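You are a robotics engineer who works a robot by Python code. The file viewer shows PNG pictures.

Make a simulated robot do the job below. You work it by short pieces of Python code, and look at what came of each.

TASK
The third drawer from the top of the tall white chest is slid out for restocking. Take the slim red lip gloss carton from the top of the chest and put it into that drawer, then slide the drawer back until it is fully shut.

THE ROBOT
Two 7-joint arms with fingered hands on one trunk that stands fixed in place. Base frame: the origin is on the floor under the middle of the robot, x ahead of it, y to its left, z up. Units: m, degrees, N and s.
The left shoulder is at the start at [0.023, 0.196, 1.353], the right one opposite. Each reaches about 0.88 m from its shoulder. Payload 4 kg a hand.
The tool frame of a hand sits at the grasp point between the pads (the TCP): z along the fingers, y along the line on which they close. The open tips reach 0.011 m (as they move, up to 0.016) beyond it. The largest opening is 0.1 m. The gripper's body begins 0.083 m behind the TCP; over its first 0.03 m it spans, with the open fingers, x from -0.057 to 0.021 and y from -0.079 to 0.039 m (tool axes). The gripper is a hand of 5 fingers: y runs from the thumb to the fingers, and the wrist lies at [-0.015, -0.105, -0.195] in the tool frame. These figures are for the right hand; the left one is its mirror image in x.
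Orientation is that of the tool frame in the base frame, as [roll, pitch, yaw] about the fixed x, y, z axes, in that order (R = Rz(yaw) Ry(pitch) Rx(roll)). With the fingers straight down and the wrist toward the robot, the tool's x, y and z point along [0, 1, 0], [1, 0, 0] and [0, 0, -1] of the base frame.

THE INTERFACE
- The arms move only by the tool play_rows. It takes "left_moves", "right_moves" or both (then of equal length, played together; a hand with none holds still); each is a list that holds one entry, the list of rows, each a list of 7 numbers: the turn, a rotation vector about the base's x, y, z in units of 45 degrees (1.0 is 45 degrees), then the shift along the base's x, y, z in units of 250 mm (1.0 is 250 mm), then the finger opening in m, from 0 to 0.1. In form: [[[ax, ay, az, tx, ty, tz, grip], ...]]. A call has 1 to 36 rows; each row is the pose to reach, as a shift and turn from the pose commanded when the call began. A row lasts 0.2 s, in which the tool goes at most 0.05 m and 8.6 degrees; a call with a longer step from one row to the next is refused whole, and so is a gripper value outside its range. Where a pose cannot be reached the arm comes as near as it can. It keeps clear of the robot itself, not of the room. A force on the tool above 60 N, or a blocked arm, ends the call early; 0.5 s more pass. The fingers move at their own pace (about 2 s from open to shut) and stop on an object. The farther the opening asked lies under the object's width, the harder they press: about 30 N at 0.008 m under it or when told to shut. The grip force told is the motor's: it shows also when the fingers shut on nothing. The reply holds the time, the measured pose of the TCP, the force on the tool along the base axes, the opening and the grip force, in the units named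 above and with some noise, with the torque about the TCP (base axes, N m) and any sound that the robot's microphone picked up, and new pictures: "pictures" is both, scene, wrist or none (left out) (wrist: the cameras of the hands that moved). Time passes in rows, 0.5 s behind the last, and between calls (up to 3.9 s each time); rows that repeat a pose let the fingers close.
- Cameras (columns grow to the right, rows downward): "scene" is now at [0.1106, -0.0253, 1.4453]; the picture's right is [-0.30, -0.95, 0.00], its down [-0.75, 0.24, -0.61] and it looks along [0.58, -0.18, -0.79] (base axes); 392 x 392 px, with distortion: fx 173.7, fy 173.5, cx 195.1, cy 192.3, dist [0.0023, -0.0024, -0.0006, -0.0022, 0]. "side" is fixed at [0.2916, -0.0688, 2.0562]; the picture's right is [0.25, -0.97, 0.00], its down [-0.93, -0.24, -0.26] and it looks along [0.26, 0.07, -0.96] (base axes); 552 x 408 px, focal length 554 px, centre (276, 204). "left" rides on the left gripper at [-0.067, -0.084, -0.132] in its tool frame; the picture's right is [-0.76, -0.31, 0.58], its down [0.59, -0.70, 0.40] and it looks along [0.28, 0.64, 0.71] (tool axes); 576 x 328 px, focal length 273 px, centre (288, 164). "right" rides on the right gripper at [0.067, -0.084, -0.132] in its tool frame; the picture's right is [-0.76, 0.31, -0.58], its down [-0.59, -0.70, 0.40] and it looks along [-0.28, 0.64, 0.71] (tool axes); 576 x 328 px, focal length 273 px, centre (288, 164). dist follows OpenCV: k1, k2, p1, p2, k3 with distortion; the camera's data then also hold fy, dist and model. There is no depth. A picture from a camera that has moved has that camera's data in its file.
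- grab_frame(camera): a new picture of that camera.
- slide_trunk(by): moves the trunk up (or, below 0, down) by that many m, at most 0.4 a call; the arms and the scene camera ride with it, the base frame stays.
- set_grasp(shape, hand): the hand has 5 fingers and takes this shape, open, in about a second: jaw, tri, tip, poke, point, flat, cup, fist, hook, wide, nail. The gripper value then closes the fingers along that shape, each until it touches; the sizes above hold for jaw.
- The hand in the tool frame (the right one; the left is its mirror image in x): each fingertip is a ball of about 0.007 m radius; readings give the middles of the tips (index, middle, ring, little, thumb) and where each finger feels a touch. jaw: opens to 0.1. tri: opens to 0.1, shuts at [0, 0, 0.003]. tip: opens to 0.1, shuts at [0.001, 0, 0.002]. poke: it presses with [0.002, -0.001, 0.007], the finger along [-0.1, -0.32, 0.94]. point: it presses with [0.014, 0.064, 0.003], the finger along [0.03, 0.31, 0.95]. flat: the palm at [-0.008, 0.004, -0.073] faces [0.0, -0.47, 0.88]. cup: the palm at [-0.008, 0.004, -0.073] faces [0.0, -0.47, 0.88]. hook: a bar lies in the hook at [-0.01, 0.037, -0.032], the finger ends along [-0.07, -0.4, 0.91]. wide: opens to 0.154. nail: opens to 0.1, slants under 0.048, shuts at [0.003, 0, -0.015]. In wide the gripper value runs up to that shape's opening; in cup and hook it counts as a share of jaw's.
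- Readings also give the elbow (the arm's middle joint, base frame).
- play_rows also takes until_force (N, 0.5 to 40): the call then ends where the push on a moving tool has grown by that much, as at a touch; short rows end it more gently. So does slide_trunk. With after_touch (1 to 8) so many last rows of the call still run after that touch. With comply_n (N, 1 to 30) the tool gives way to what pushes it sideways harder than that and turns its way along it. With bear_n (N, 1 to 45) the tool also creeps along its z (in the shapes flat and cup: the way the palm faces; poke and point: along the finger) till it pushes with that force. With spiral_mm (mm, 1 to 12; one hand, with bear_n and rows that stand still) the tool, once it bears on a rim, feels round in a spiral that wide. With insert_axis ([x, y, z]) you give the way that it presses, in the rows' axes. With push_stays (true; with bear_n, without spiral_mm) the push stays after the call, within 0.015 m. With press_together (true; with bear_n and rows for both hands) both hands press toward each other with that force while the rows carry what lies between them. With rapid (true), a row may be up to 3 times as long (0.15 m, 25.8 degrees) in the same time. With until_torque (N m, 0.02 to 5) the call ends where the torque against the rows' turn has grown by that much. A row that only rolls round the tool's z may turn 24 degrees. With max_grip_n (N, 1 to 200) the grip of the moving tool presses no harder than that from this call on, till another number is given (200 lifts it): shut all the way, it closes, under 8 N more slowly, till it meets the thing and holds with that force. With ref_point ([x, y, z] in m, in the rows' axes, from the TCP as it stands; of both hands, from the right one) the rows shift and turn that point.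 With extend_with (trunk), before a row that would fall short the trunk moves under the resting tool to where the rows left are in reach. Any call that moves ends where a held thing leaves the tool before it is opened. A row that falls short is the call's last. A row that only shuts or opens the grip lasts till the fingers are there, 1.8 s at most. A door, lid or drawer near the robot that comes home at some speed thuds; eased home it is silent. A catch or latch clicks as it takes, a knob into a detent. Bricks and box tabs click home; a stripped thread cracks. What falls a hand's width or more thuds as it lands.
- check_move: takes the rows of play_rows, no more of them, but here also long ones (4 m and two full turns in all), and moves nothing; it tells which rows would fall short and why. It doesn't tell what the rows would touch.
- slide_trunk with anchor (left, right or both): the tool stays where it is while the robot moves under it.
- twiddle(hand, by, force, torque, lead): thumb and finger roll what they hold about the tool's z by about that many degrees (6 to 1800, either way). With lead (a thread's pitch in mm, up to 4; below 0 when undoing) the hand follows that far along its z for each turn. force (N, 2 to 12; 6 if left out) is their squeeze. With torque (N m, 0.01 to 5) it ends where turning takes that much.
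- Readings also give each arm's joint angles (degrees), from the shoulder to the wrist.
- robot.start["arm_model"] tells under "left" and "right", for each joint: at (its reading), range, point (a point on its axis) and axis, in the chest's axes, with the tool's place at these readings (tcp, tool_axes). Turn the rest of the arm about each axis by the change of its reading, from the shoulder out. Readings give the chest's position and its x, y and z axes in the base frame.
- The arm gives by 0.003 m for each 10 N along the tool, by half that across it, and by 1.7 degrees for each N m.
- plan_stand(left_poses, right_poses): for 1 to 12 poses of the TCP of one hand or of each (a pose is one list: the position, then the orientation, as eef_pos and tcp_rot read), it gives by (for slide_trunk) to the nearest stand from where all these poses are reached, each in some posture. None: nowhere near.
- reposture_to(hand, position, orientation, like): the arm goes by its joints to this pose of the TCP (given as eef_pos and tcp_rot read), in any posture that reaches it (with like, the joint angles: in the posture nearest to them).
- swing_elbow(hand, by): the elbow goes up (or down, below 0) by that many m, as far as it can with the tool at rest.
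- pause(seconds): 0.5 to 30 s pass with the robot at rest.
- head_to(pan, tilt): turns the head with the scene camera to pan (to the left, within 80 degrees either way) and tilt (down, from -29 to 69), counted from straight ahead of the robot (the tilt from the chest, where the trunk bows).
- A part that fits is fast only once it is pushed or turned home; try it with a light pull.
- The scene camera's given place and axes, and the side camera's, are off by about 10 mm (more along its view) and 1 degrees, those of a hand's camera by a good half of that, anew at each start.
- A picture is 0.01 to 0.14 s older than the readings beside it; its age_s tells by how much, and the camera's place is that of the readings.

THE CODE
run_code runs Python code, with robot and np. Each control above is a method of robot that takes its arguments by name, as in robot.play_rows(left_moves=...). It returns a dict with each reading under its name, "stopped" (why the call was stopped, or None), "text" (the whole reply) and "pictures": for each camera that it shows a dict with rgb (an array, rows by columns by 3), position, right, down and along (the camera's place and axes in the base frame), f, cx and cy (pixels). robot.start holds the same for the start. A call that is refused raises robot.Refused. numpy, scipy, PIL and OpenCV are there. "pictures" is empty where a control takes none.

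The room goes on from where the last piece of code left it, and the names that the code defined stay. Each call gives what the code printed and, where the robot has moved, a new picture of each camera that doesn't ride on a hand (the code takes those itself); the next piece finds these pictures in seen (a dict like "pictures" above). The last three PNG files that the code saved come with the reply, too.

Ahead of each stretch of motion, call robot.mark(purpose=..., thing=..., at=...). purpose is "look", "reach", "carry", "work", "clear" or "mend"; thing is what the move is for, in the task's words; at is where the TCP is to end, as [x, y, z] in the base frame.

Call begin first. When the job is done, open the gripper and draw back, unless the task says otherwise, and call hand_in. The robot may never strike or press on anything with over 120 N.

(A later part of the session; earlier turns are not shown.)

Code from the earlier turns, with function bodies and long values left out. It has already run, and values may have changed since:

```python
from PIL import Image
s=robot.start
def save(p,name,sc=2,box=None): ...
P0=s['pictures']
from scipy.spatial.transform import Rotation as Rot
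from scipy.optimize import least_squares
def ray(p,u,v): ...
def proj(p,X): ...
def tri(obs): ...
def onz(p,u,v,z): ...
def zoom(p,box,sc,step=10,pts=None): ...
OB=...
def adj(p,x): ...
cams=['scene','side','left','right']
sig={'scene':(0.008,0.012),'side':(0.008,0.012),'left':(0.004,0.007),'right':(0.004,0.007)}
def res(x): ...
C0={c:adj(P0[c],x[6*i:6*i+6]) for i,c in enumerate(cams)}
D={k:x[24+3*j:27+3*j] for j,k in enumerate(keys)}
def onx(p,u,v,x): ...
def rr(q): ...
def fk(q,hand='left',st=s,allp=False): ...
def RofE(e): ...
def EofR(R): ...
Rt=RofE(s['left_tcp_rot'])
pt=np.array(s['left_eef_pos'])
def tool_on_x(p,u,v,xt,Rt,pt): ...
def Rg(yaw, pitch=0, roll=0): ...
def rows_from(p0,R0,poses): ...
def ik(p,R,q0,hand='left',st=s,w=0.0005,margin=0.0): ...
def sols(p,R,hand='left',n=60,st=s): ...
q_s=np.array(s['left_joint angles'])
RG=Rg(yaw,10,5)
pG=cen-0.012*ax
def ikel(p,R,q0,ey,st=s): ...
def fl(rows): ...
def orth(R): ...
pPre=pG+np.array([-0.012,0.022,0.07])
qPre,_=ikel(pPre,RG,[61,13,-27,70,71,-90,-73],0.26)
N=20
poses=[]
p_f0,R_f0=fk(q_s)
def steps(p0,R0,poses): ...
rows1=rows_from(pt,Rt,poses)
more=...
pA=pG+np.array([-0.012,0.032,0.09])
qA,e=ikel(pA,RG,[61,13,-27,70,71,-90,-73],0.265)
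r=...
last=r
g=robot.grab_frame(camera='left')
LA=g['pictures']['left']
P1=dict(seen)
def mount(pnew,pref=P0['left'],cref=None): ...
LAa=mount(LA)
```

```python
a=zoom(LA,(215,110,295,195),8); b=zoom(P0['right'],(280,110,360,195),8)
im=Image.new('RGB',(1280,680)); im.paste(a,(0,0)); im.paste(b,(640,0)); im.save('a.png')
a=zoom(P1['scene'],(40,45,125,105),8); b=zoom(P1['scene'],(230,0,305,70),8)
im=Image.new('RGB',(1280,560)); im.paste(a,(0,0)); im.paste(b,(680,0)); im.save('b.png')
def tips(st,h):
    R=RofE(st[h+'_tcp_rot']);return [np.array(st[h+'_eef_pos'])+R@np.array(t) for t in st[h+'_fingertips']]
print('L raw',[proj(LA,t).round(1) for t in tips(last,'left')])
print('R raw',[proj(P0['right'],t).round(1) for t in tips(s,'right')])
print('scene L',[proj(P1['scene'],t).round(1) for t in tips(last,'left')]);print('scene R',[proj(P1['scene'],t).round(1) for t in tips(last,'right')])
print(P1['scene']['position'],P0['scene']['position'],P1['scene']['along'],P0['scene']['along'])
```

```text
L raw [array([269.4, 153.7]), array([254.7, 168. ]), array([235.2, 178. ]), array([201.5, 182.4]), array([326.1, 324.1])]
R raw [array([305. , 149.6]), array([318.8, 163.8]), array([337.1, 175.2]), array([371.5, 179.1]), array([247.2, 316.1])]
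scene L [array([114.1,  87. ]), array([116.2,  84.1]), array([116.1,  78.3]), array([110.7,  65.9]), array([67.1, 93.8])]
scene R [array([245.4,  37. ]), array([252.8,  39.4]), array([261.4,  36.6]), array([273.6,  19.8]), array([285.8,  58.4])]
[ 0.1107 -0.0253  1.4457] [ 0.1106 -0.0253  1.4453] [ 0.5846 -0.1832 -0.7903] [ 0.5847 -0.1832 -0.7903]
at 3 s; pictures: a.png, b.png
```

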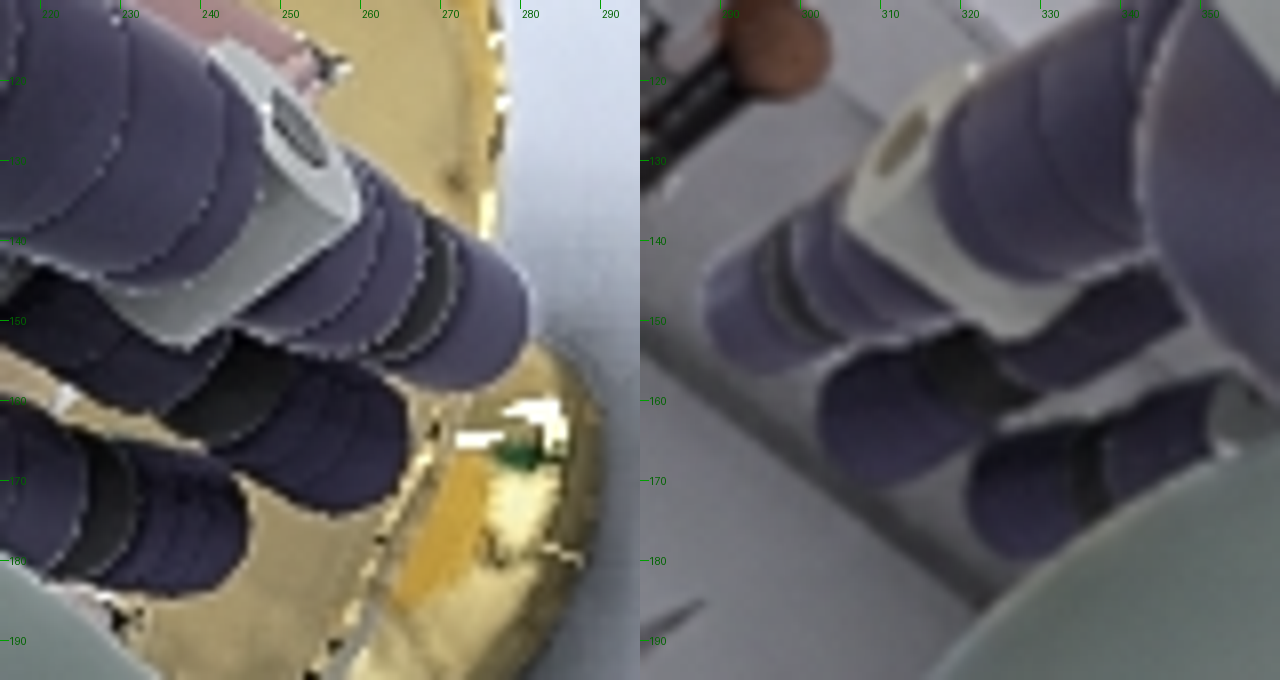

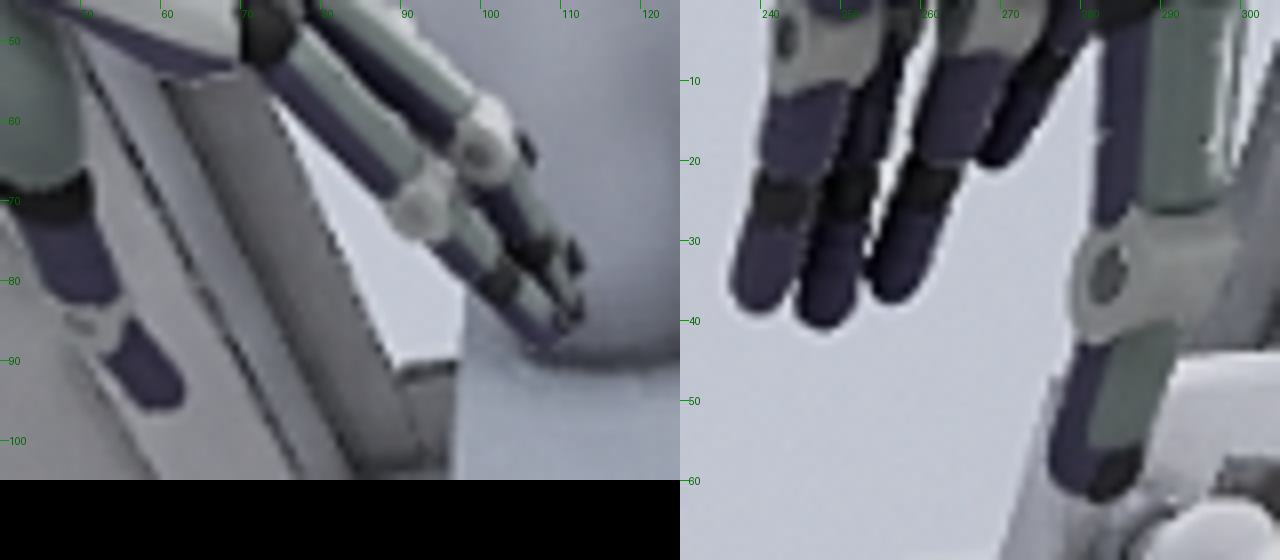

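```python
VIEW={'scene':('scene',P0['scene']),'side':('side',P0['side']),'left':('left',P0['left']),'right':('right',P0['right']),'LA':('left',LA)}
for k,uv in dict(c_nr=(370,192),c_nl=(381.2,211.2),c_nlb=(395,218),c_fr=(286.8,260),c_fl=(292.2,279.5),top_fr=(302.8,63.2),f_rb=(477.2,25),f_rf=(482.5,18.8),charger=(513.8,120.8)).items(): OB[k]['LA']=uv
OB['top_fl']=dict(side=(219,186.8),scene=(93.4,149.7),LA=(494.8,202.8))
OB['floor_fr']=dict(side=(338.5,361),LA=(494.2,61.5))
OB['c_flb']=dict(left=(483.4,63),LA=(308,281.8))
TL=tips(last,'left');TR=tips(s,'right')
KN=[('LA',TL[0],(271.8,149.3),1.5),('LA',TL[1],(256.7,165),1.5),('LA',TL[2],(237,175.6),1.5),
('right',TR[0],(297,147.3),1.5),('right',TR[1],(311.3,161.7),1.5),('right',TR[2],(329.9,170.8),1.5),
('scene',TL[4],(59.7,92.8),1),('scene',TL[0],(107.3,85.3),1),('scene',TR[0],(240,35.4),1),('scene',TR[1],(248.2,37.5),1),('scene',TR[2],(256.5,34.5),1),('scene',TR[4],(281.5,57.5),1.5)]
def adjc(p,x):
    B=np.array([p['right'],p['down'],p['along']]).T; q=dict(p)
    q['position']=p['position']+B@x[:3]; q['right'],q['down'],q['along']=(B@Rot.from_rotvec(x[3:6]).as_matrix()).T; return q
def BA():
    keys=list(OB); views=list(VIEW); nv=len(views); o0=24+6*nv
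    def cams_of(x):
        return {v:adjc(VIEW[v][1],x[6*cams.index(VIEW[v][0]):][:6]+x[24+6*i:30+6*i]) for i,v in enumerate(views)}
    def res(x):
        C=cams_of(x); r=[]
        for i,c in enumerate(cams): r+=list(x[6*i:6*i+3]/sig[c][0])+list(x[6*i+3:6*i+6]/sig[c][1])
        for i in range(nv): r+=list(x[24+6*i:27+6*i]/0.0005)+list(x[27+6*i:30+6*i]/0.0015)
        D={k:x[o0+3*j:o0+3+3*j] for j,k in enumerate(keys)}
        for k in keys:
            for c,uv in OB[k].items(): r+=list((proj(C[c],D[k])-uv)/(0.6 if k not in('pink','brown','n1l','n1r') else 2))
        for v,X,uv,sg in KN: r+=list((proj(C[v],X)-uv)/sg)
        for a,b in[('c_fl','c_nl'),('c_fr','c_nr'),('c_nl','c_nr'),('c_nlb','c_nrb'),('c_nlb','top_fr'),('top_fl','top_fr'),('c_flb','c_nlb'),('d2_bl','d2_br'),('f_lb','f_rb'),('f_lf','f_rf'),('f_lf','f_lb')]:
            r.append((D[a][2]-D[b][2])/0.0007)
        r+=list((D['d1_ur'][:2]-D['d2_br'][:2])/0.001)
        return np.array(r)
    x0=np.concatenate([np.zeros(o0)]+[tri([(VIEW[c][1],*uv) for c,uv in OB[k].items()])[0] for k in keys])
    sol=least_squares(res,x0); x=sol.x; print('cost',sol.cost); print(x[:24].reshape(4,6))
    return cams_of(x),{k:x[o0+3*j:o0+3+3*j] for j,k in enumerate(keys)},{c:x[6*i:6*i+6] for i,c in enumerate(cams)}
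C1,D1,MO=BA()
for k in D1: print(k,D1[k],[np.round(proj(C1[c],D1[k])-uv,1).tolist() for c,uv in OB[k].items()])
print([np.round(proj(C1[v],X)-uv,1).tolist() for v,X,uv,_ in KN])
S,Sc,L,Rr=C1['side'],C1['scene'],C1['left'],C1['right']
o=least_squares(rr,[0.66,-0.12,1.24,0.09]); print('tray',o.x); tray=o.x
print('wall foot',onz(S,212.5,134.5,0),onz(S,127.5,408,0),onz(Sc,120,224,0),onz(Sc,127,390,0))
print('baseboard top',[tri([(S,208,124),(Sc,114.5,218),(L,828/2.2,487/2.2)])])
print('elbow outer',proj(S,np.array(last['left_elbow'])))
```

```text
cost 24.17125503792994
[[ 0.0115 -0.0023  0.0099  0.005   0.002  -0.0054]
 [-0.0017 -0.0019 -0.0042 -0.0047 -0.004  -0.0043]
 [-0.0023  0.0018  0.0088  0.0024 -0.0012 -0.0019]
 [ 0.0056  0.0002 -0.0048 -0.008   0.0006  0.0049]]
c_fl [0.6957 0.0436 1.179 ] [[-0.1, -0.3], [0.3, -0.1], [-0.2, 0.3], [0.0, 0.1]]
c_fr [0.6931 0.0226 1.1786] [[0.2, 0.0], [-0.3, 0.1], [-0.2, 0.3], [-0.0, -0.4]]
c_nl [0.5874 0.0588 1.179 ] [[0.0, -0.2], [0.1, -0.0], [0.3, -0.0], [0.1, 0.1], [0.4, 0.2]]
c_nr [0.5841 0.038  1.1785] [[-0.2, 0.1], [0.1, -0.2], [-0.4, -0.1], [-0.1, -0.2]]
c_nlb [0.5871 0.059  1.1581] [[0.1, 0.5], [-0.5, -0.0], [-0.1, -0.3], [0.8, 0.6], [-0.1, -0.4]]
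c_nrb [0.5852 0.0382 1.1579] [[0.2, 0.1], [-0.1, -0.2], [0.1, -0.1]]
top_fr [ 0.5325 -0.23    1.158 ] [[-0.1, -0.3], [0.3, 0.1], [-0.0, 0.3], [0.3, -0.1]]
d1_ur [ 0.5318 -0.2132  1.1413] [[-0.2, 0.0], [0.5, -0.2], [-0.5, 0.4]]
d2_bl [0.531  0.0818 0.9332] [[0.2, -0.1], [-0.1, 0.0], [-0.1, -0.1]]
d2_br [ 0.5324 -0.2128  0.9332] [[-0.1, 0.3], [0.0, 0.3], [0.0, -0.3]]
f_lb [0.2933 0.0809 0.9307] [[-0.1, 0.3], [-0.2, -0.4]]
f_lf [0.281  0.0805 0.9307] [[-0.1, -0.1], [0.1, 0.0]]
f_rb [ 0.2951 -0.2134  0.9308] [[0.3, -0.1], [0.1, -0.2], [0.3, 0.1]]
f_rf [ 0.2828 -0.214   0.9307] [[0.2, -0.0], [0.1, -0.3], [0.3, 0.0]]
charger [ 0.3952 -0.0751  0.8658] [[-0.1, -0.3], [-0.1, 0.4], [-0.3, -0.1], [-0.1, 0.0]]
pink [ 0.5417 -0.1435  0.8548] [[0.2, -0.3], [-0.2, 0.4], [-0.3, -0.2]]
brown [0.5414 0.0062 0.8533] [[0.6, -1.1], [-0.8, 0.8], [0.0, -0.3]]
n1l [ 0.5297 -0.0111  1.1426] [[-1.3, 0.4], [0.6, 0.1], [0.5, -0.5]]
n1r [ 0.5328 -0.1263  1.1378] [[2.8, 0.5], [-1.1, -1.0], [-1.4, 1.1]]
top_fl [0.5304 0.0998 1.1578] [[-0.2, -0.2], [-0.2, -0.1], [-0.0, -0.1]]
floor_fr [ 0.3082 -0.1948  0.8469] [[-0.3, 0.2], [-0.3, 0.1]]
c_flb [0.6949 0.0445 1.1581] [[0.2, -0.1], [0.1, 0.3]]
[[-0.1, 1.7], [-0.5, 1.0], [-1.1, 0.9], [-0.3, 0.0], [-0.7, -0.5], [-1.3, 1.4], [-0.4, -0.3], [0.1, 0.5], [0.7, -0.5], [0.2, -0.0], [0.8, 0.2], [-0.2, -1.1]]
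tray [ 0.677  -0.1091  1.2287  0.0936]
wall foot [1.0377 0.3996 0.    ] [-0.0243  0.394   0.    ] [1.0371 0.3879 0.    ] [-0.0361  0.3934  0.    ]
baseboard top [(array([1.0302, 0.3985, 0.1219]), [array([0.5, 0.1]), array([-0.5,  0.3]), array([ 0.2, -0.5])])]
elbow outer [ 41.9562 243.8044]
at 3 s; pictures: none, as the robot has not moved
```

```python
cen=(D1['c_fl']+D1['c_fr']+D1['c_nl']+D1['c_nr'])/4; ax=(D1['c_fl']+D1['c_fr']-D1['c_nl']-D1['c_nr']); ax[2]=0; ax/=np.linalg.norm(ax)
yaw=np.degrees(np.arctan2(ax[1],ax[0])); RG=Rg(yaw,10,5); pG=cen-0.012*ax; pG[2]=1.1745; print(cen,yaw,pG)
cmd=dict(p=pA.copy(),R=RofE(EofR(Rg(-7.936,10,5))),g=0.1)
def brief(r):
    for k in('t','stopped','left_eef_pos','left_tcp_rot','left_ft_force','left_torque','left_opening','left_finger_force','left_fingertips','left_joint angles','left_elbow','chest position'): print(k,':',r.get(k))
    for k in r:
        if k not in s and k not in('pictures',): print(k,':',r[k])
def play(poses,**kw):
    global last
    r=robot.play_rows(left_moves=fl(rows_from(cmd['p'],cmd['R'],poses)),**kw); last=r
    if r['stopped'] is None: cmd.update(p=np.array(poses[-1][0],float),R=poses[-1][1],g=poses[-1][2])
    else: cmd.update(p=np.array(r['left_eef_pos']),R=RofE(r['left_tcp_rot']),g=poses[-1][2])
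    brief(r); return r
def slerp(R0,R1,t): return Rot.from_rotvec(Rot.from_matrix(R1@R0.T).as_rotvec()*t).as_matrix()@R0
def ease(u): return 0.6*u*u*(3-2*u)+0.4*u
pB=pG+np.array([-0.002,0.003,0.032]); N=8
poses=[(cmd['p']+(pB-cmd['p'])*np.array([ease(i/N),ease(i/N),ease(i/N)**1.4]),slerp(cmd['R'],RG,i/N),max(0.042,0.1-0.058*i/5)) for i in range(1,N+1)]
robot.mark(purpose='reach',thing='slim red lip gloss carton',at=[float(a) for a in pG])
r=play(poses,pictures='wrist'); LB=r['pictures']['left']; stB=r
LBa=adjc(LB,MO['left'])
zoom(LBa,(150,30,480,328),4,pts=[proj(LBa,D1[k]) for k in D1 if k.startswith('c_') or k.startswith('top')]+[proj(LBa,t) for t in tips(r,'left')]).save('a.png')
print(np.array(tips(r,'left')))
```

```text
[0.6401 0.0407 1.1788] -8.017309427018251 [0.6282 0.0424 1.1745]
t : 6.1
stopped : None
left_eef_pos : [0.6264, 0.0452, 1.2076]
left_tcp_rot : [175.0, -9.9, -7.9]
left_ft_force : [0.1, 0.2, -0.3]
left_torque : [-0.01, 0.01, -0.02]
left_opening : 0.0428
left_finger_force : 0.1
left_fingertips : [[-0.0064, 0.0276, 0.0032], [0.0106, 0.0274, 0.0037], [0.0265, 0.0287, 0.001], [0.043, 0.0307, -0.0123], [0.0001, -0.029, 0.0028]]
left_joint angles : [72.4, 15.6, -38.2, 59.0, 83.9, -92.3, -67.6]
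left_elbow : [0.3509, 0.2706, 1.273]
chest position : [0.0032, 0.0009, 1.3536]
left joints allow a turn about the tool's z of : [30.0, -140.0]
[[0.6165 0.0185 1.2057]
 [0.6332 0.0164 1.2081]
 [0.6481 0.0132 1.2136]
 [0.6618 0.0105 1.2297]
 [0.6313 0.0734 1.2024]]
at 6 s; pictures: scene, side, a.png
```

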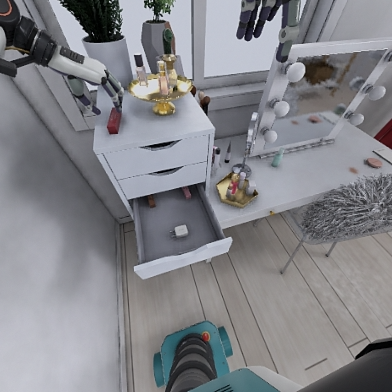

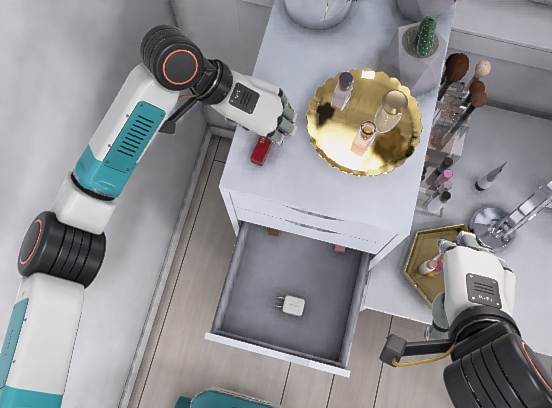

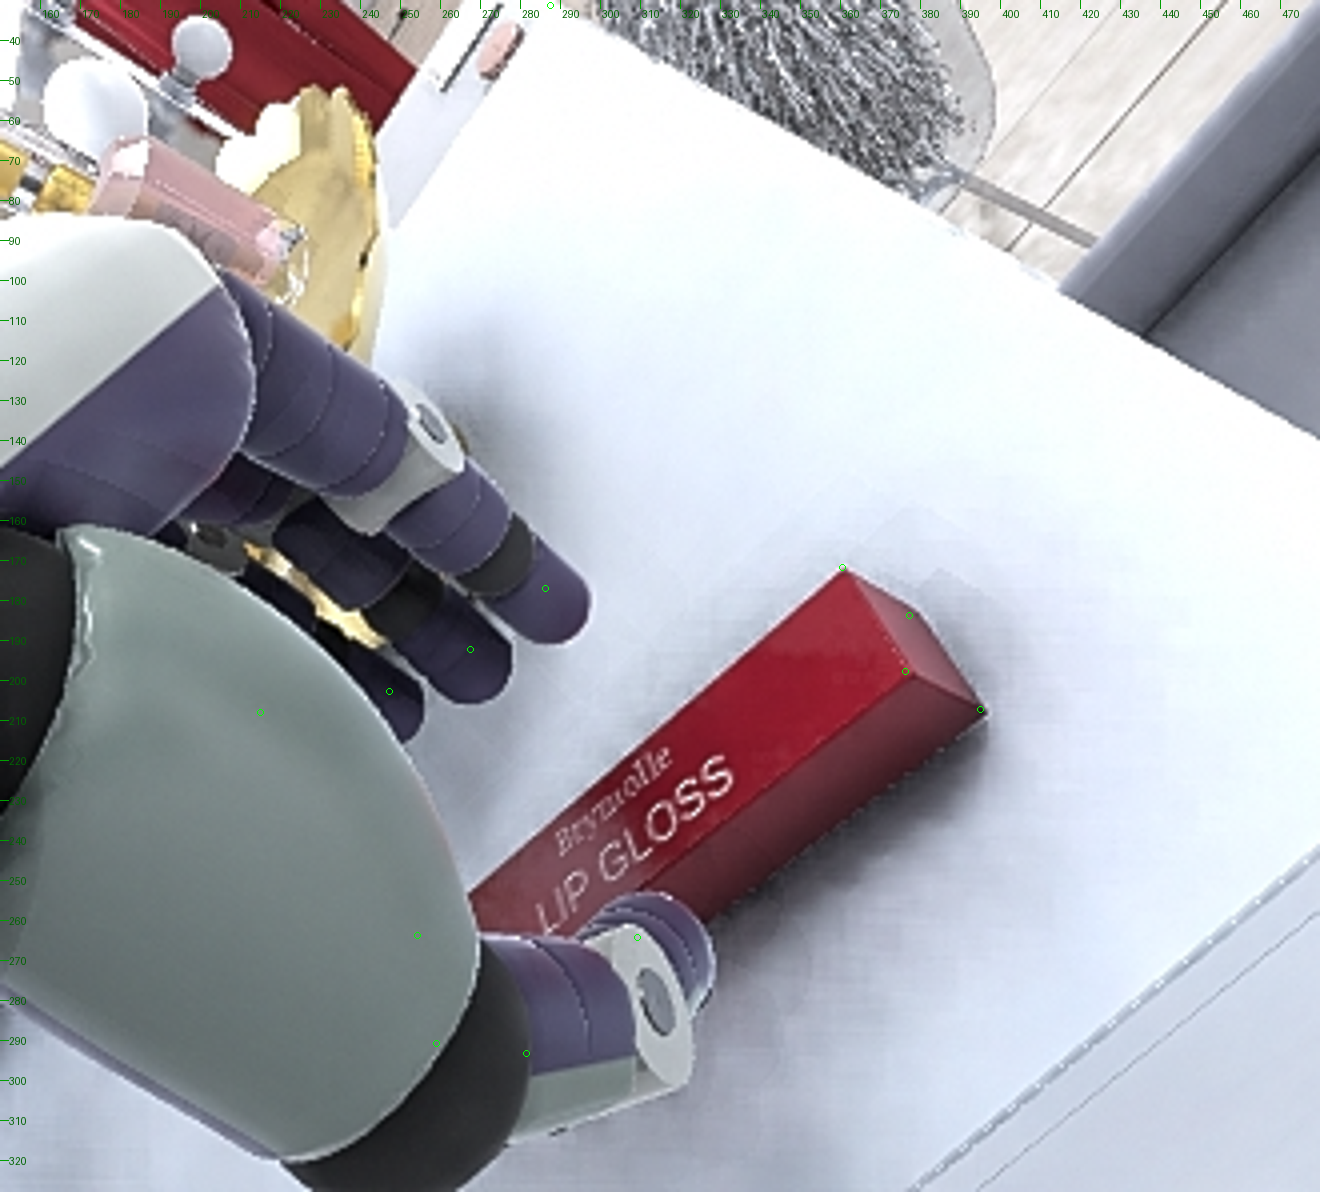

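```python
pG[2]=1.1728; pG[0]-=0.001
N=5
poses=[(cmd['p']+(pG-cmd['p'])*ease(i/N),RG,0.042) for i in range(1,N+1)]+[(pG,RG,0.0),(pG,RG,0.0)]
r=play(poses,pictures='wrist',max_grip_n=10); LC=r['pictures']['left']; stC=r
LCa=adjc(LC,MO['left'])
zoom(LCa,(150,30,480,328),4,pts=[proj(LCa,D1[k]) for k in D1 if k.startswith('c_') or k.startswith('top')]+[proj(LCa,t) for t in tips(r,'left')]).save('a.png')
print(np.array(tips(r,'left')))
```

```text
t : 9.1
stopped : None
left_eef_pos : [0.6271, 0.0424, 1.173]
left_tcp_rot : [175.0, -9.9, -7.9]
left_ft_force : [0.0, 0.9, 0.2]
left_torque : [-0.01, 0.0, 0.01]
left_opening : 0.0187
left_finger_force : 0.1
left_fingertips : [[-0.0059, 0.0142, 0.0037], [0.0106, 0.0125, 0.0041], [0.0275, 0.0132, 0.0004], [0.0429, 0.0075, -0.0123], [-0.0004, -0.0218, 0.0032]]
left_joint angles : [69.2, 15.5, -38.6, 59.2, 82.8, -90.0, -69.5]
left_elbow : [0.3442, 0.2699, 1.2525]
chest position : [0.0031, 0.0009, 1.3536]
left_mean force : [0.1, -0.02, 0.27]
left_touch : [[-0.0071, 0.0085, 0.0018], None, None, None, [0.001, -0.0142, 0.0036]]
right_mean force : [0.17, -0.01, -0.01]
left joints allow a turn about the tool's z of : [30.0, -150.0]
[[0.6198 0.0288 1.1696]
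 [0.6362 0.0282 1.1719]
 [0.652  0.0256 1.1785]
 [0.6659 0.0306 1.1931]
 [0.6305 0.0636 1.1679]]
at 9 s; pictures: scene, side, a.png
```

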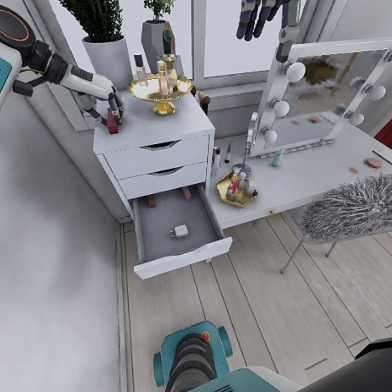

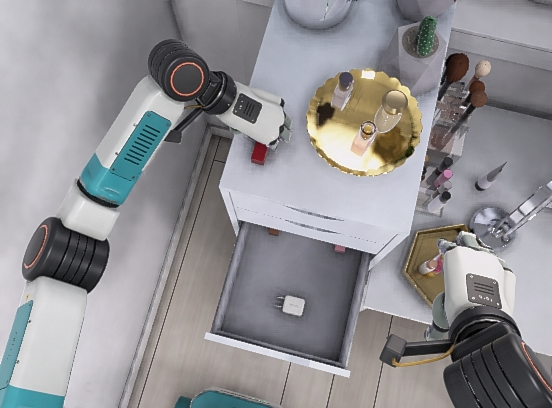

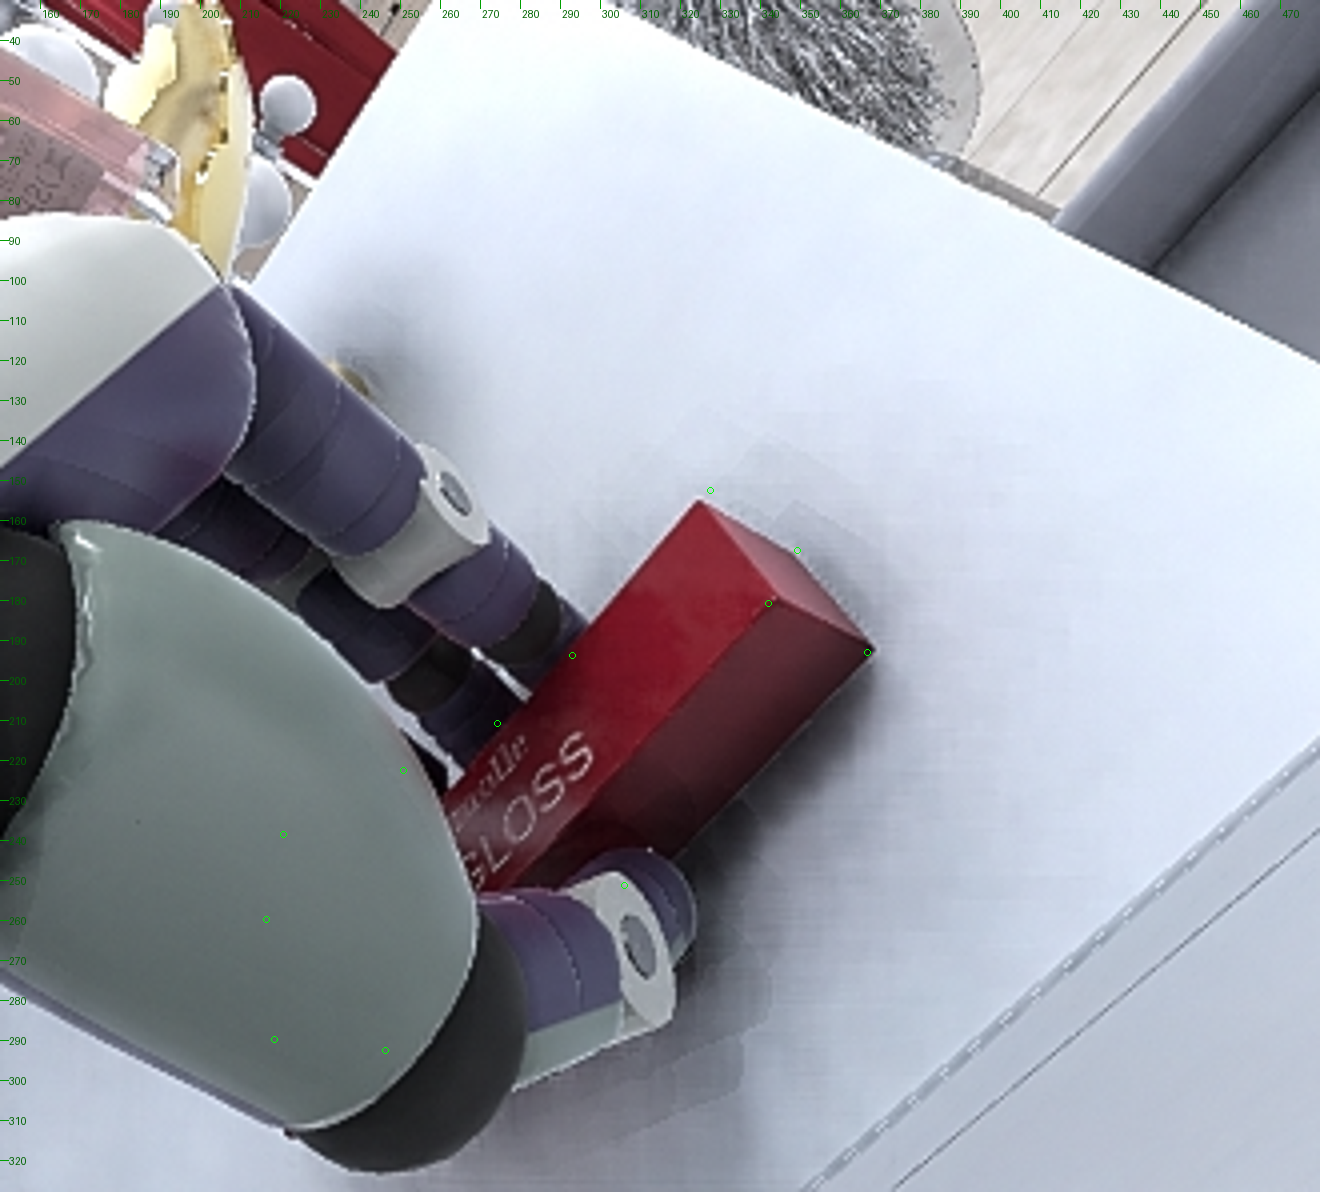

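```python
g=robot.grab_frame(camera='left'); print(g['text']); LC=g['pictures']['left']
LCa=adjc(LC,MO['left'])
zoom(LCa,(150,30,480,328),4,pts=[proj(LCa,D1[k]) for k in D1 if k.startswith('c_') or k.startswith('top')]).save('a.png')
```

```text
taken
at 9 s; pictures: a.png
```

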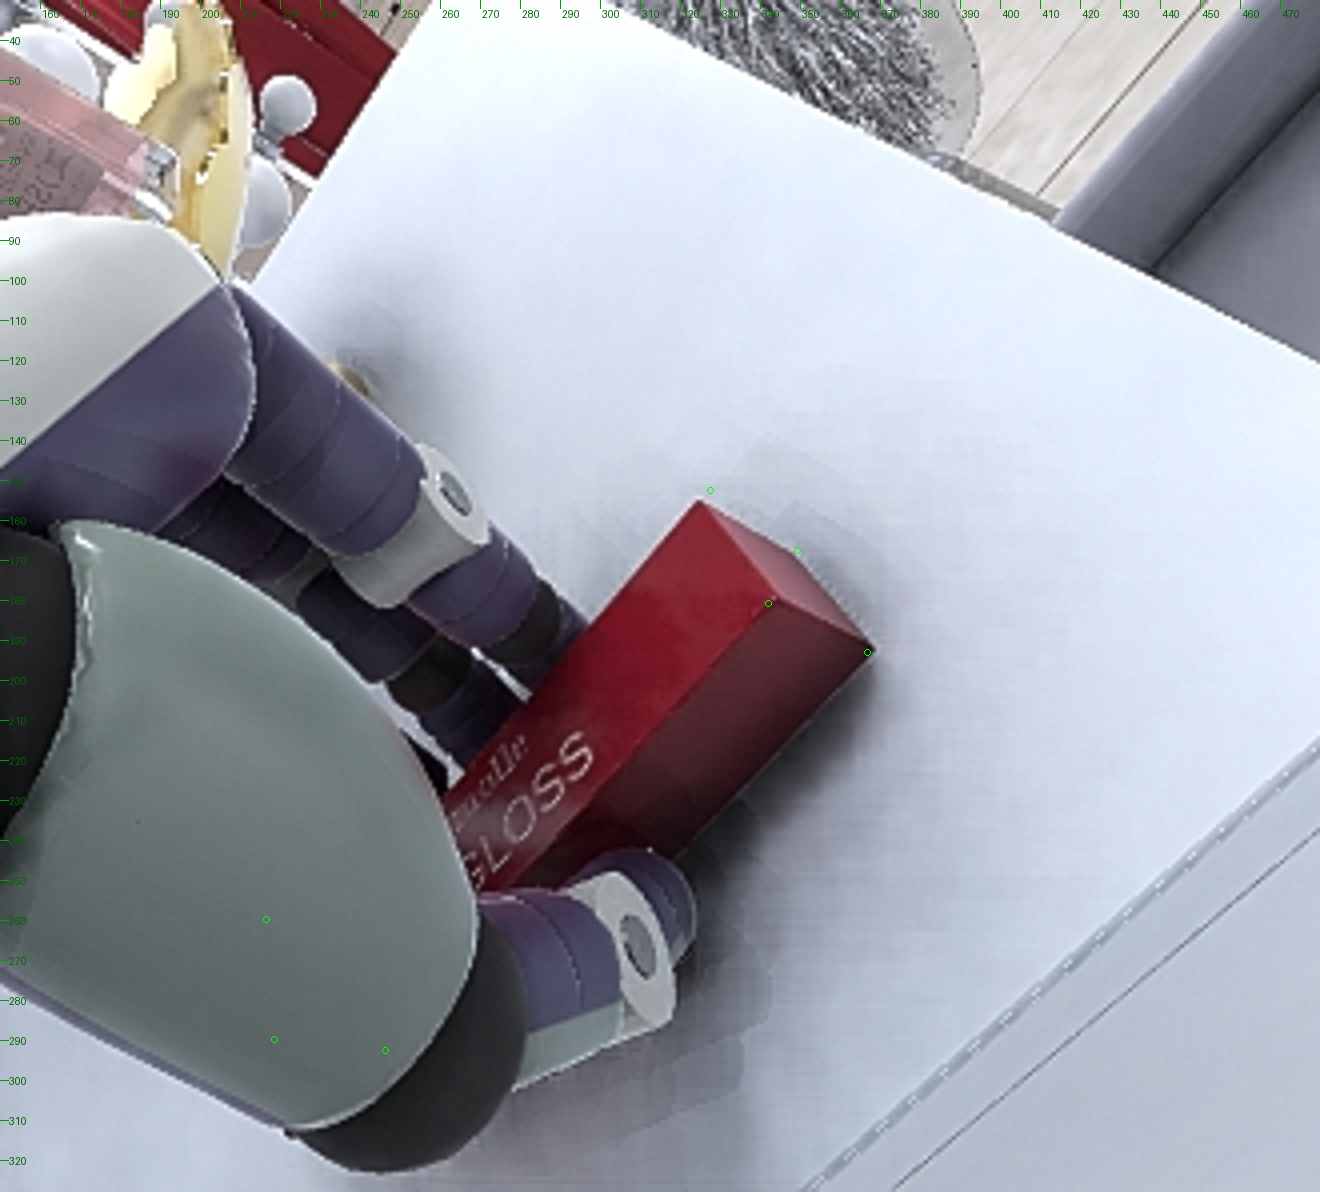

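```python
r=robot.pause(seconds=0.6); brief(r); last=r
```

```text
t : 9.7
stopped : None
left_eef_pos : [0.6272, 0.0425, 1.1728]
left_tcp_rot : [175.0, -9.9, -7.9]
left_ft_force : [0.6, 0.3, -0.7]
left_torque : [0.02, 0.03, -0.02]
left_opening : 0.0164
left_finger_force : 10.3
left_fingertips : [[-0.0058, 0.014, 0.0034], [0.011, 0.0117, 0.0041], [0.0279, 0.0112, 0.0003], [0.0424, 0.0089, -0.0101], [0.0012, -0.0196, 0.0028]]
left_joint angles : [69.2, 15.5, -38.6, 59.2, 82.8, -90.0, -69.5]
left_elbow : [0.3442, 0.2699, 1.2525]
chest position : [0.0033, 0.0009, 1.3536]
left_mean force : [-0.3, 0.29, 0.4]
left_touch : [[-0.0069, 0.0089, 0.0015], [0.0105, 0.0081, 0.0037], [0.0267, 0.0048, 0.0002], None, [0.0001, -0.0138, 0.003]]
right_mean force : [-0.11, -0.19, -0.29]
at 10 s; pictures: scene, side
```

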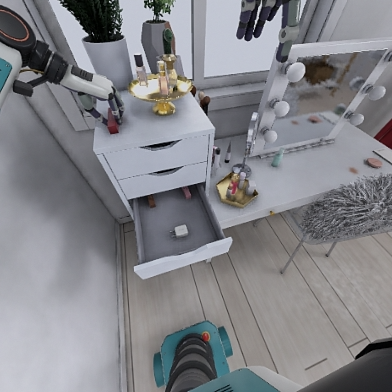

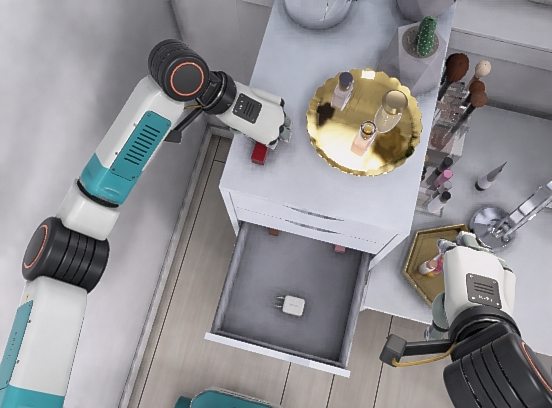

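```python
def jac(q):
    p,R=fk(q);R=orth(R);J=np.zeros((6,7))
    for i in range(7):
        d=np.array(q,float);d[i]+=0.05;p2,R2=fk(d)
        J[:3,i]=(p2-p)/0.05;J[3:,i]=Rot.from_matrix(orth(R2)@R.T).as_rotvec()/0.05
    return p,R,J
def follow(q,poses,sub=3):
    q=np.array(q,float);out=[]
    for p,R,_ in poses:
        for k in range(sub):
            pp,RR,J=jac(q);e=np.concatenate([p-pp,Rot.from_matrix(R@RR.T).as_rotvec()])
            q=q+np.linalg.pinv(J)@e/(1 if k>0 else 2)
        out.append(q.copy())
    return out
def lin(p0,R0,p1,R1,n,g=0): return [(p0+(p1-p0)*i/n,slerp(R0,R1,i/n),g) for i in range(1,n+1)]
q1=[76.4,19.2,-36.2,63.3,87.4,-98.0,-62.9];q2=[72.4,15.6,-38.2,59.0,83.9,-92.3,-67.6];q3=[69.2,15.5,-38.6,59.2,82.8,-90.0,-69.5]
for a,b in((q1,q2),(q2,q3)):
    pa,Ra=fk(a);pb,Rb=fk(b); print(follow(a,lin(pa,orth(Ra),pb,orth(Rb),8))[-1].round(1),b)
from scipy.interpolate import CubicSpline,PchipInterpolator
def path(way,N,g=None,e=ease):
    # way: list of (p,R); smooth curve, eased in time
    P=np.array([w[0] for w in way],float); R0=way[0][1]
    V=np.array([Rot.from_matrix(w[1]@R0.T).as_rotvec() for w in way])
    d=np.r_[0,np.cumsum(np.linalg.norm(np.diff(P,axis=0),axis=1)+0.1*np.linalg.norm(np.diff(V,axis=0),axis=1))]; d/=d[-1]
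    cp=PchipInterpolator(d,P);cv=PchipInterpolator(d,V)
    return [(cp(e(i/N)),Rot.from_rotvec(cv(e(i/N))).as_matrix()@R0,(g(i/N) if callable(g) else g)) for i in range(1,N+1)]
for yw in(0,20,45):
    RP=Rg(yw,10,5)
    way=[(pG,RG),(pG+[-0.006,0.002,0.03],RG),(np.array([0.54,0.03,1.222]),slerp(RG,RP,0.3)),(np.array([0.44,0.005,1.195]),slerp(RG,RP,0.7)),(np.array([0.42,-0.008,1.08]),RP),(np.array([0.43,-0.012,0.90]),RP)]
    ps=path(way,24,0.0)
    print('yaw',yw)
    for (p,R,_),q in list(zip(ps,follow(q3,ps)))[1::2]: print(p.round(3),q.round(),fk(q,allp=True)[2][3].round(3))
```

```text
[ 72.5  15.7 -38.6  59.   84.2 -92.1 -67.6] [72.4, 15.6, -38.2, 59.0, 83.9, -92.3, -67.6]
[ 69.3  15.6 -38.8  59.2  83.  -89.9 -69.5] [69.2, 15.5, -38.6, 59.2, 82.8, -90.0, -69.5]
yaw 0
[0.623 0.044 1.199] [ 71.  16. -38.  60.  84. -92. -67.] [0.347 0.272 1.264]
[0.603 0.042 1.213] [ 70.  18. -37.  68.  84. -93. -62.] [0.342 0.284 1.257]
[0.556 0.033 1.221] [ 65.  21. -37.  83.  84. -93. -51.] [0.328 0.305 1.235]
[0.504 0.022 1.219] [ 60.  24. -36.  98.  83. -92. -40.] [0.312 0.321 1.213]
[0.451 0.009 1.203] [ 55.  26. -37. 111.  81. -90. -31.] [0.294 0.333 1.19 ]
[0.431 0.    1.172] [ 50.  27. -38. 116.  76. -87. -28.] [0.277 0.338 1.169]
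[ 0.421 -0.006  1.111] [ 43.  28. -41. 118.  70. -82. -30.] [0.248 0.343 1.138]
[ 0.42  -0.009  1.055] [ 37.  29. -44. 115.  66. -76. -35.] [0.224 0.345 1.116]
[ 0.421 -0.011  1.005] [ 33.  29. -45. 111.  63. -71. -40.] [0.205 0.344 1.101]
[ 0.423 -0.011  0.96 ] [ 30.  28. -47. 106.  62. -66. -45.] [0.193 0.34  1.09 ]
[ 0.427 -0.012  0.925] [ 28.  27. -48. 101.  61. -63. -49.] [0.185 0.334 1.082]
[ 0.43  -0.012  0.9  ] [ 27.  26. -49.  97.  62. -60. -53.] [0.182 0.329 1.077]
yaw 20
[0.623 0.044 1.2  ] [ 71.  16. -38.  60.  84. -92. -67.] [0.347 0.272 1.264]
[0.602 0.042 1.213] [ 69.  18. -37.  69.  84. -92. -60.] [0.341 0.285 1.255]
[0.558 0.034 1.221] [ 65.  22. -37.  86.  82. -91. -46.] [0.325 0.309 1.232]
[0.509 0.023 1.219] [ 60.  25. -36. 101.  79. -89. -32.] [0.309 0.327 1.212]
[0.456 0.011 1.206] [ 55.  27. -37. 115.  73. -88. -19.] [0.291 0.339 1.19 ]
[0.433 0.001 1.18 ] [ 51.  28. -39. 122.  66. -87. -11.] [0.276 0.342 1.171]
[ 0.423 -0.005  1.123] [ 43.  29. -43. 125.  56. -82.  -7.] [0.248 0.346 1.139]
[ 0.42  -0.009  1.065] [ 36.  30. -46. 123.  49. -76.  -9.] [0.219 0.35  1.115]
[ 0.421 -0.01   1.013] [ 31.  30. -49. 119.  45. -69. -13.] [0.197 0.351 1.099]
[ 0.423 -0.011  0.966] [ 28.  30. -50. 114.  43. -63. -16.] [0.181 0.349 1.088]
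[ 0.426 -0.012  0.927] [ 26.  29. -52. 109.  41. -57. -20.] [0.172 0.345 1.08 ]
[ 0.43  -0.012  0.9  ] [ 25.  29. -53. 105.  41. -53. -22.] [0.167 0.34  1.075]
yaw 45
[0.622 0.044 1.201] [ 71.  16. -38.  61.  84. -92. -67.] [0.347 0.273 1.265]
[0.601 0.042 1.213] [ 69.  18. -37.  70.  83. -92. -59.] [0.34  0.288 1.253]
[0.559 0.034 1.221] [ 64.  23. -37.  88.  79. -89. -40.] [0.322 0.314 1.229]
[0.513 0.024 1.22 ] [ 59.  26. -37. 104.  73. -88. -23.] [0.306 0.331 1.21 ]
[0.462 0.012 1.208] [ 55.  28. -39. 119.  63. -89.  -4.] [0.292 0.34  1.192]
[0.436 0.003 1.187] [ 52.  27. -42. 127.  53. -92.   9.] [0.283 0.336 1.175]
[ 0.424 -0.004  1.136] [ 46.  27. -48. 130.  39. -92.  18.] [0.261 0.332 1.144]
[ 0.42  -0.008  1.077] [ 39.  28. -53. 129.  28. -86.  21.] [0.232 0.334 1.116]
[ 0.42  -0.01   1.023] [ 34.  29. -56. 125.  22. -78.  20.] [0.207 0.34  1.1  ]
[ 0.423 -0.011  0.973] [ 30.  29. -58. 120.  18. -71.  19.] [0.188 0.341 1.088]
[ 0.426 -0.012  0.93 ] [ 27.  29. -60. 114.  15. -64.  19.] [0.175 0.339 1.079]
[ 0.43  -0.012  0.9  ] [ 25.  28. -60. 110.  13. -59.  19.] [0.169 0.335 1.073]
at 10 s; pictures: none, as the robot has not moved
```

```python
def elb(q):
    p,R,pts=fk(q,allp=True); a=np.cross(pts[3]-pts[1],pts[5]-pts[3]);a/=np.linalg.norm(a)
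    return pts[3],pts[3][1]+0.06*abs(a[1])+0.052*np.sqrt(1-a[1]**2),pts[5]
RP=Rg(0,10,5); pP=np.array([0.437,-0.014,0.86])
wayC=[(pG,RG),(pG+[-0.006,0.002,0.028],RG),(np.array([0.54,0.025,1.215]),slerp(RG,RP,0.3)),(np.array([0.44,-0.005,1.19]),slerp(RG,RP,0.7)),(np.array([0.42,-0.014,1.08]),RP),(np.array([0.432,-0.014,0.89]),RP)]
RU=Rg(-5,50,0)
wayU=[(pP,RP),(pP+[-0.008,0,0.05],RP),(np.array([0.36,-0.02,0.975]),slerp(RP,RU,0.3)),(np.array([0.26,-0.03,0.965]),slerp(RP,RU,0.7)),(np.array([0.24,-0.035,0.885]),RU)]
allp=path(wayC,24,0.0)+lin(wayC[-1][0],RP,pP,RP,2)+path(wayU,14,0.03)+lin(wayU[-1][0],RU,np.array([0.51,-0.035,0.885]),RU,8)
pg_,Rg_=fk(q3)
for ey in(0.23,0.205):
    q,_=ikel(pg_,orth(Rg_),q3,ey); print('start',q.round(),elb(q)[0].round(3),'dz',round(elb(q)[0][2]-elb(q3)[0][2],3))
    for (p,R,_),qq in list(zip(allp,follow(q,allp)))[1::3]:
        e=elb(qq); print(p.round(3),qq.round(),e[0].round(3),round(e[1],3),e[2].round(3))
```

```text
start [  64.    7.  -20.   59.   65. -100.  -72.] [0.342 0.23  1.228] dz -0.024
[0.623 0.044 1.199] [  66.    7.  -19.   60.   66. -102.  -70.] [0.346 0.23  1.239] 0.305 [0.622 0.167 1.383]
[0.579 0.035 1.213] [  61.    8.  -18.   76.   67. -105.  -60.] [0.333 0.237 1.208] 0.311 [0.576 0.158 1.397]
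[0.501 0.014 1.212] [  51.    8.  -18.   99.   67. -109.  -45.] [0.305 0.238 1.16 ] 0.312 [0.494 0.137 1.396]
[ 0.437 -0.006  1.186] [  42.    8.  -20.  114.   64. -109.  -36.] [0.272 0.234 1.118] 0.309 [0.425 0.116 1.371]
[ 0.421 -0.014  1.101] [  30.   10.  -24.  117.   56. -100.  -41.] [0.214 0.247 1.071] 0.324 [0.404 0.108 1.286]
[ 0.42  -0.014  1.02 ] [ 22.  12. -26. 112.  52. -91. -49.] [0.17  0.257 1.048] 0.335 [0.403 0.108 1.205]
[ 0.424 -0.014  0.951] [ 17.  13. -27. 105.  50. -82. -58.] [0.145 0.259 1.037] 0.337 [0.406 0.108 1.136]
[ 0.43  -0.014  0.901] [ 16.  12. -28.  97.  50. -76. -64.] [0.136 0.255 1.033] 0.334 [0.413 0.108 1.086]
[ 0.437 -0.014  0.86 ] [ 15.  11. -28.  90.  51. -71. -69.] [0.135 0.249 1.032] 0.327 [0.42  0.108 1.045]
[ 0.425 -0.014  0.919] [ 16.  13. -28. 101.  50. -78. -61.] [0.136 0.258 1.034] 0.336 [0.407 0.108 1.104]
[ 0.363 -0.02   0.975] [  6.  16. -31. 124.  39. -78. -56.] [0.081 0.279 1.024] 0.358 [0.31  0.1   1.154]
[ 0.271 -0.028  0.968] [-13.  21. -39. 139.  18. -64. -60.] [-0.034  0.304  1.031] 0.383 [0.179 0.089 1.132]
[ 0.243 -0.034  0.923] [-24.  24. -42. 132.   4. -42. -65.] [-0.092  0.318  1.052] 0.397 [0.123 0.084 1.068]
[ 0.274 -0.035  0.885] [-20.  24. -43. 123.   5. -32. -66.] [-0.07   0.317  1.044] 0.396 [0.144 0.082 1.022]
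[ 0.375 -0.035  0.885] [ -3.  23. -44. 113.  17. -35. -66.] [0.025 0.312 1.029] 0.391 [0.245 0.082 1.022]
[ 0.476 -0.035  0.885] [ 14.  21. -46.  98.  30. -33. -70.] [0.117 0.302 1.039] 0.38 [0.346 0.082 1.022]
start [  63.    2.  -10.   59.   55. -105.  -75.] [0.341 0.205 1.221] dz -0.031
[0.623 0.044 1.199] [  65.    2.  -10.   60.   56. -107.  -73.] [0.345 0.205 1.232] 0.273 [0.622 0.167 1.383]
[0.579 0.035 1.213] [  59.    2.   -9.   76.   57. -112.  -63.] [0.331 0.202 1.199] 0.269 [0.576 0.158 1.397]
[0.501 0.014 1.212] [  49.   -1.   -9.   99.   57. -118.  -50.] [0.3   0.187 1.149] 0.255 [0.494 0.137 1.396]
[ 0.437 -0.006  1.186] [  39.   -3.  -12.  114.   54. -119.  -42.] [0.26  0.175 1.105] 0.244 [0.425 0.116 1.371]
[ 0.421 -0.014  1.101] [  26.   -0.  -16.  117.   48. -110.  -48.] [0.198 0.189 1.057] 0.261 [0.404 0.108 1.286]
[ 0.42  -0.014  1.02 ] [ 18.   2. -17. 112.  45. -99. -57.] [0.152 0.203 1.034] 0.276 [0.403 0.108 1.205]
[ 0.424 -0.014  0.951] [ 13.   3. -18. 105.  43. -90. -65.] [0.126 0.209 1.025] 0.282 [0.406 0.108 1.136]
[ 0.43  -0.014  0.901] [ 12.   4. -18.  97.  43. -83. -71.] [0.118 0.209 1.022] 0.282 [0.413 0.108 1.086]
[ 0.437 -0.014  0.86 ] [ 12.   3. -18.  90.  44. -78. -76.] [0.118 0.206 1.022] 0.28 [0.42  0.108 1.045]
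[ 0.425 -0.014  0.919] [ 12.   4. -18. 101.  43. -86. -69.] [0.117 0.21  1.022] 0.283 [0.407 0.108 1.104]
[ 0.363 -0.02   0.975] [  1.   6. -23. 124.  35. -85. -65.] [0.053 0.223 1.011] 0.299 [0.31  0.1   1.154]
[ 0.271 -0.028  0.968] [-20.  12. -31. 139.  19. -68. -72.] [-0.074  0.253  1.027] 0.331 [0.179 0.089 1.132]
[ 0.243 -0.034  0.923] [-30.  17. -35. 132.  12. -43. -80.] [-0.128  0.279  1.055] 0.358 [0.123 0.084 1.068]
[ 0.274 -0.035  0.885] [-26.  18. -36. 123.  14. -34. -82.] [-0.102  0.283  1.044] 0.363 [0.144 0.082 1.022]
[ 0.375 -0.035  0.885] [ -9.  16. -35. 113.  23. -38. -81.] [-0.007  0.276  1.019] 0.355 [0.245 0.082 1.022]
[ 0.476 -0.035  0.885] [  7.  14. -36.  98.  34. -38. -84.] [0.086 0.265 1.022] 0.345 [0.346 0.082 1.022]
at 10 s; pictures: none, as the robot has not moved
```

```python
# rough hand model in tool frame: (point, radius)
def handpts(o):
    ty=o/2+0.007
    T=[((-0.006,ty,0.0035),.007,'tip'),((0.011,ty,0.004),.007,'tip'),((0.027,ty,0.001),.007,'tip'),((0.043,ty+.002,-0.012),.007,'tip'),((0,-ty,0.003),.008,'thumb')]
    py=0.024+o*0.26
    for x in(-0.008,0.011,0.029): T.append(((x,py,-0.03),.011,'pip'))
    T.append(((0.046,py-0.003,-0.04),.011,'pip'))
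    for x in(-0.012,0.048): T.append(((x,0.028,-0.08),.012,'mcp'))
    T+= [((0,-ty-0.008,-0.02),.011,'thip'),((0,-0.045,-0.06),.017,'thb'),((0.057,-0.06,-0.113),0.0,'body'),((-0.021,-0.079,-0.1),0,'body'),((-0.067,-0.084,-0.132),.03,'cam'),((0.015,-0.105,-0.195),.07,'wrist')]
    return T
def fore(R,o):
    v=[((R@np.array(p))[0]+r,n,i) for i,(p,r,n) in enumerate(handpts(o))]
    return max(a for a in v if a[1]=='tip'),max(a for a in v if a[1]!='tip')
q0,_=ikel(pg_,orth(Rg_),q3,0.225); print(elb(q0)[0][2]-elb(q3)[0][2])
pc=path(wayC,24,0.0)+lin(wayC[-1][0],RP,pP,RP,2); qs=follow(q0,pc); qP=qs[-1]; print(min(q[5] for q in qs),max(elb(q)[1] for q in qs))
for yw,pi_,ro,yy in[(0,35,0,-0.035),(0,45,0,-0.06),(15,35,0,-0.035),(15,35,0,-0.06),(15,45,0,-0.035),(30,30,0,-0.035),(30,30,10,-0.035),(30,40,0,-0.02),(45,20,15,-0.02),(10,40,0,-0.05)]:
    RU=Rg(yw,pi_,ro); ft,fo=fore(RU,0.036); x0=0.282-ft[0]-0.015
    wayU=[(pP,RP),(pP+[-0.008,0,0.05],RP),(np.array([0.36,-0.02,0.965]),slerp(RP,RU,0.3)),(np.array([x0+0.015,yy,0.955]),slerp(RP,RU,0.7)),(np.array([x0,yy,0.885]),RU)]
    pu=path(wayU,12,0.03)+lin(wayU[-1][0],RU,np.array([0.531-ft[0],yy,0.885]),RU,5)
    qs=follow(qP,pu,2)
    print((yw,pi_,ro,yy),'tip',round(ft[0],3),ft[2],'other',round(fo[0],3),fo[1],'elb',round(max(elb(q)[1] for q in qs),3),'q4',round(max(q[3] for q in qs)),'wrist',elb(qs[11])[2].round(3),qs[11].round())
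```

```text
-0.0262772738998851
-111.63136720661366 0.32630701728231515
(0, 35, 0, -0.035) tip 0.035 3 other 0.026 pip elb 0.377 q4 138 wrist [0.132 0.07  1.053] [-23.  20. -42. 128.   5. -49. -59.]
(0, 45, 0, -0.06) tip 0.029 3 other 0.015 pip elb 0.359 q4 136 wrist [0.111 0.045 1.033] [-25.  17. -45. 124.  -7. -38. -59.]
(15, 35, 0, -0.035) tip 0.041 3 other 0.033 pip elb 0.345 q4 139 wrist [0.102 0.041 1.053] [-29.  14. -43. 127. -16. -47. -42.]
(15, 35, 0, -0.06) tip 0.041 3 other 0.033 pip elb 0.336 q4 137 wrist [0.102 0.016 1.053] [-27.  12. -47. 125. -20. -49. -39.]
(15, 45, 0, -0.035) tip 0.035 3 other 0.023 pip elb 0.342 q4 139 wrist [0.081 0.034 1.033] [-34.  12. -42. 124. -28. -36. -43.]
(30, 30, 0, -0.035) tip 0.048 3 other 0.043 pip elb 0.329 q4 139 wrist [0.093 0.014 1.061] [-32.   9. -45. 127. -30. -52. -26.]
(30, 30, 10, -0.035) tip 0.044 3 other 0.038 pip elb 0.333 q4 139 wrist [0.09  0.047 1.043] [-37.   9. -37. 127. -15. -37. -39.]
(30, 40, 0, -0.02) tip 0.042 3 other 0.034 pip elb 0.334 q4 140 wrist [0.073 0.014 1.044] [-36.   8. -43. 124. -42. -43. -25.]
(45, 20, 15, -0.02) tip 0.047 3 other 0.044 pip elb 0.328 q4 141 wrist [0.083 0.059 1.041] [-43.   3. -30. 128. -11. -32. -33.]
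(10, 40, 0, -0.05) tip 0.037 3 other 0.026 pip elb 0.344 q4 137 wrist [0.1   0.034 1.044] [-28.  14. -45. 125. -17. -43. -47.]
at 10 s; pictures: none, as the robot has not moved
```

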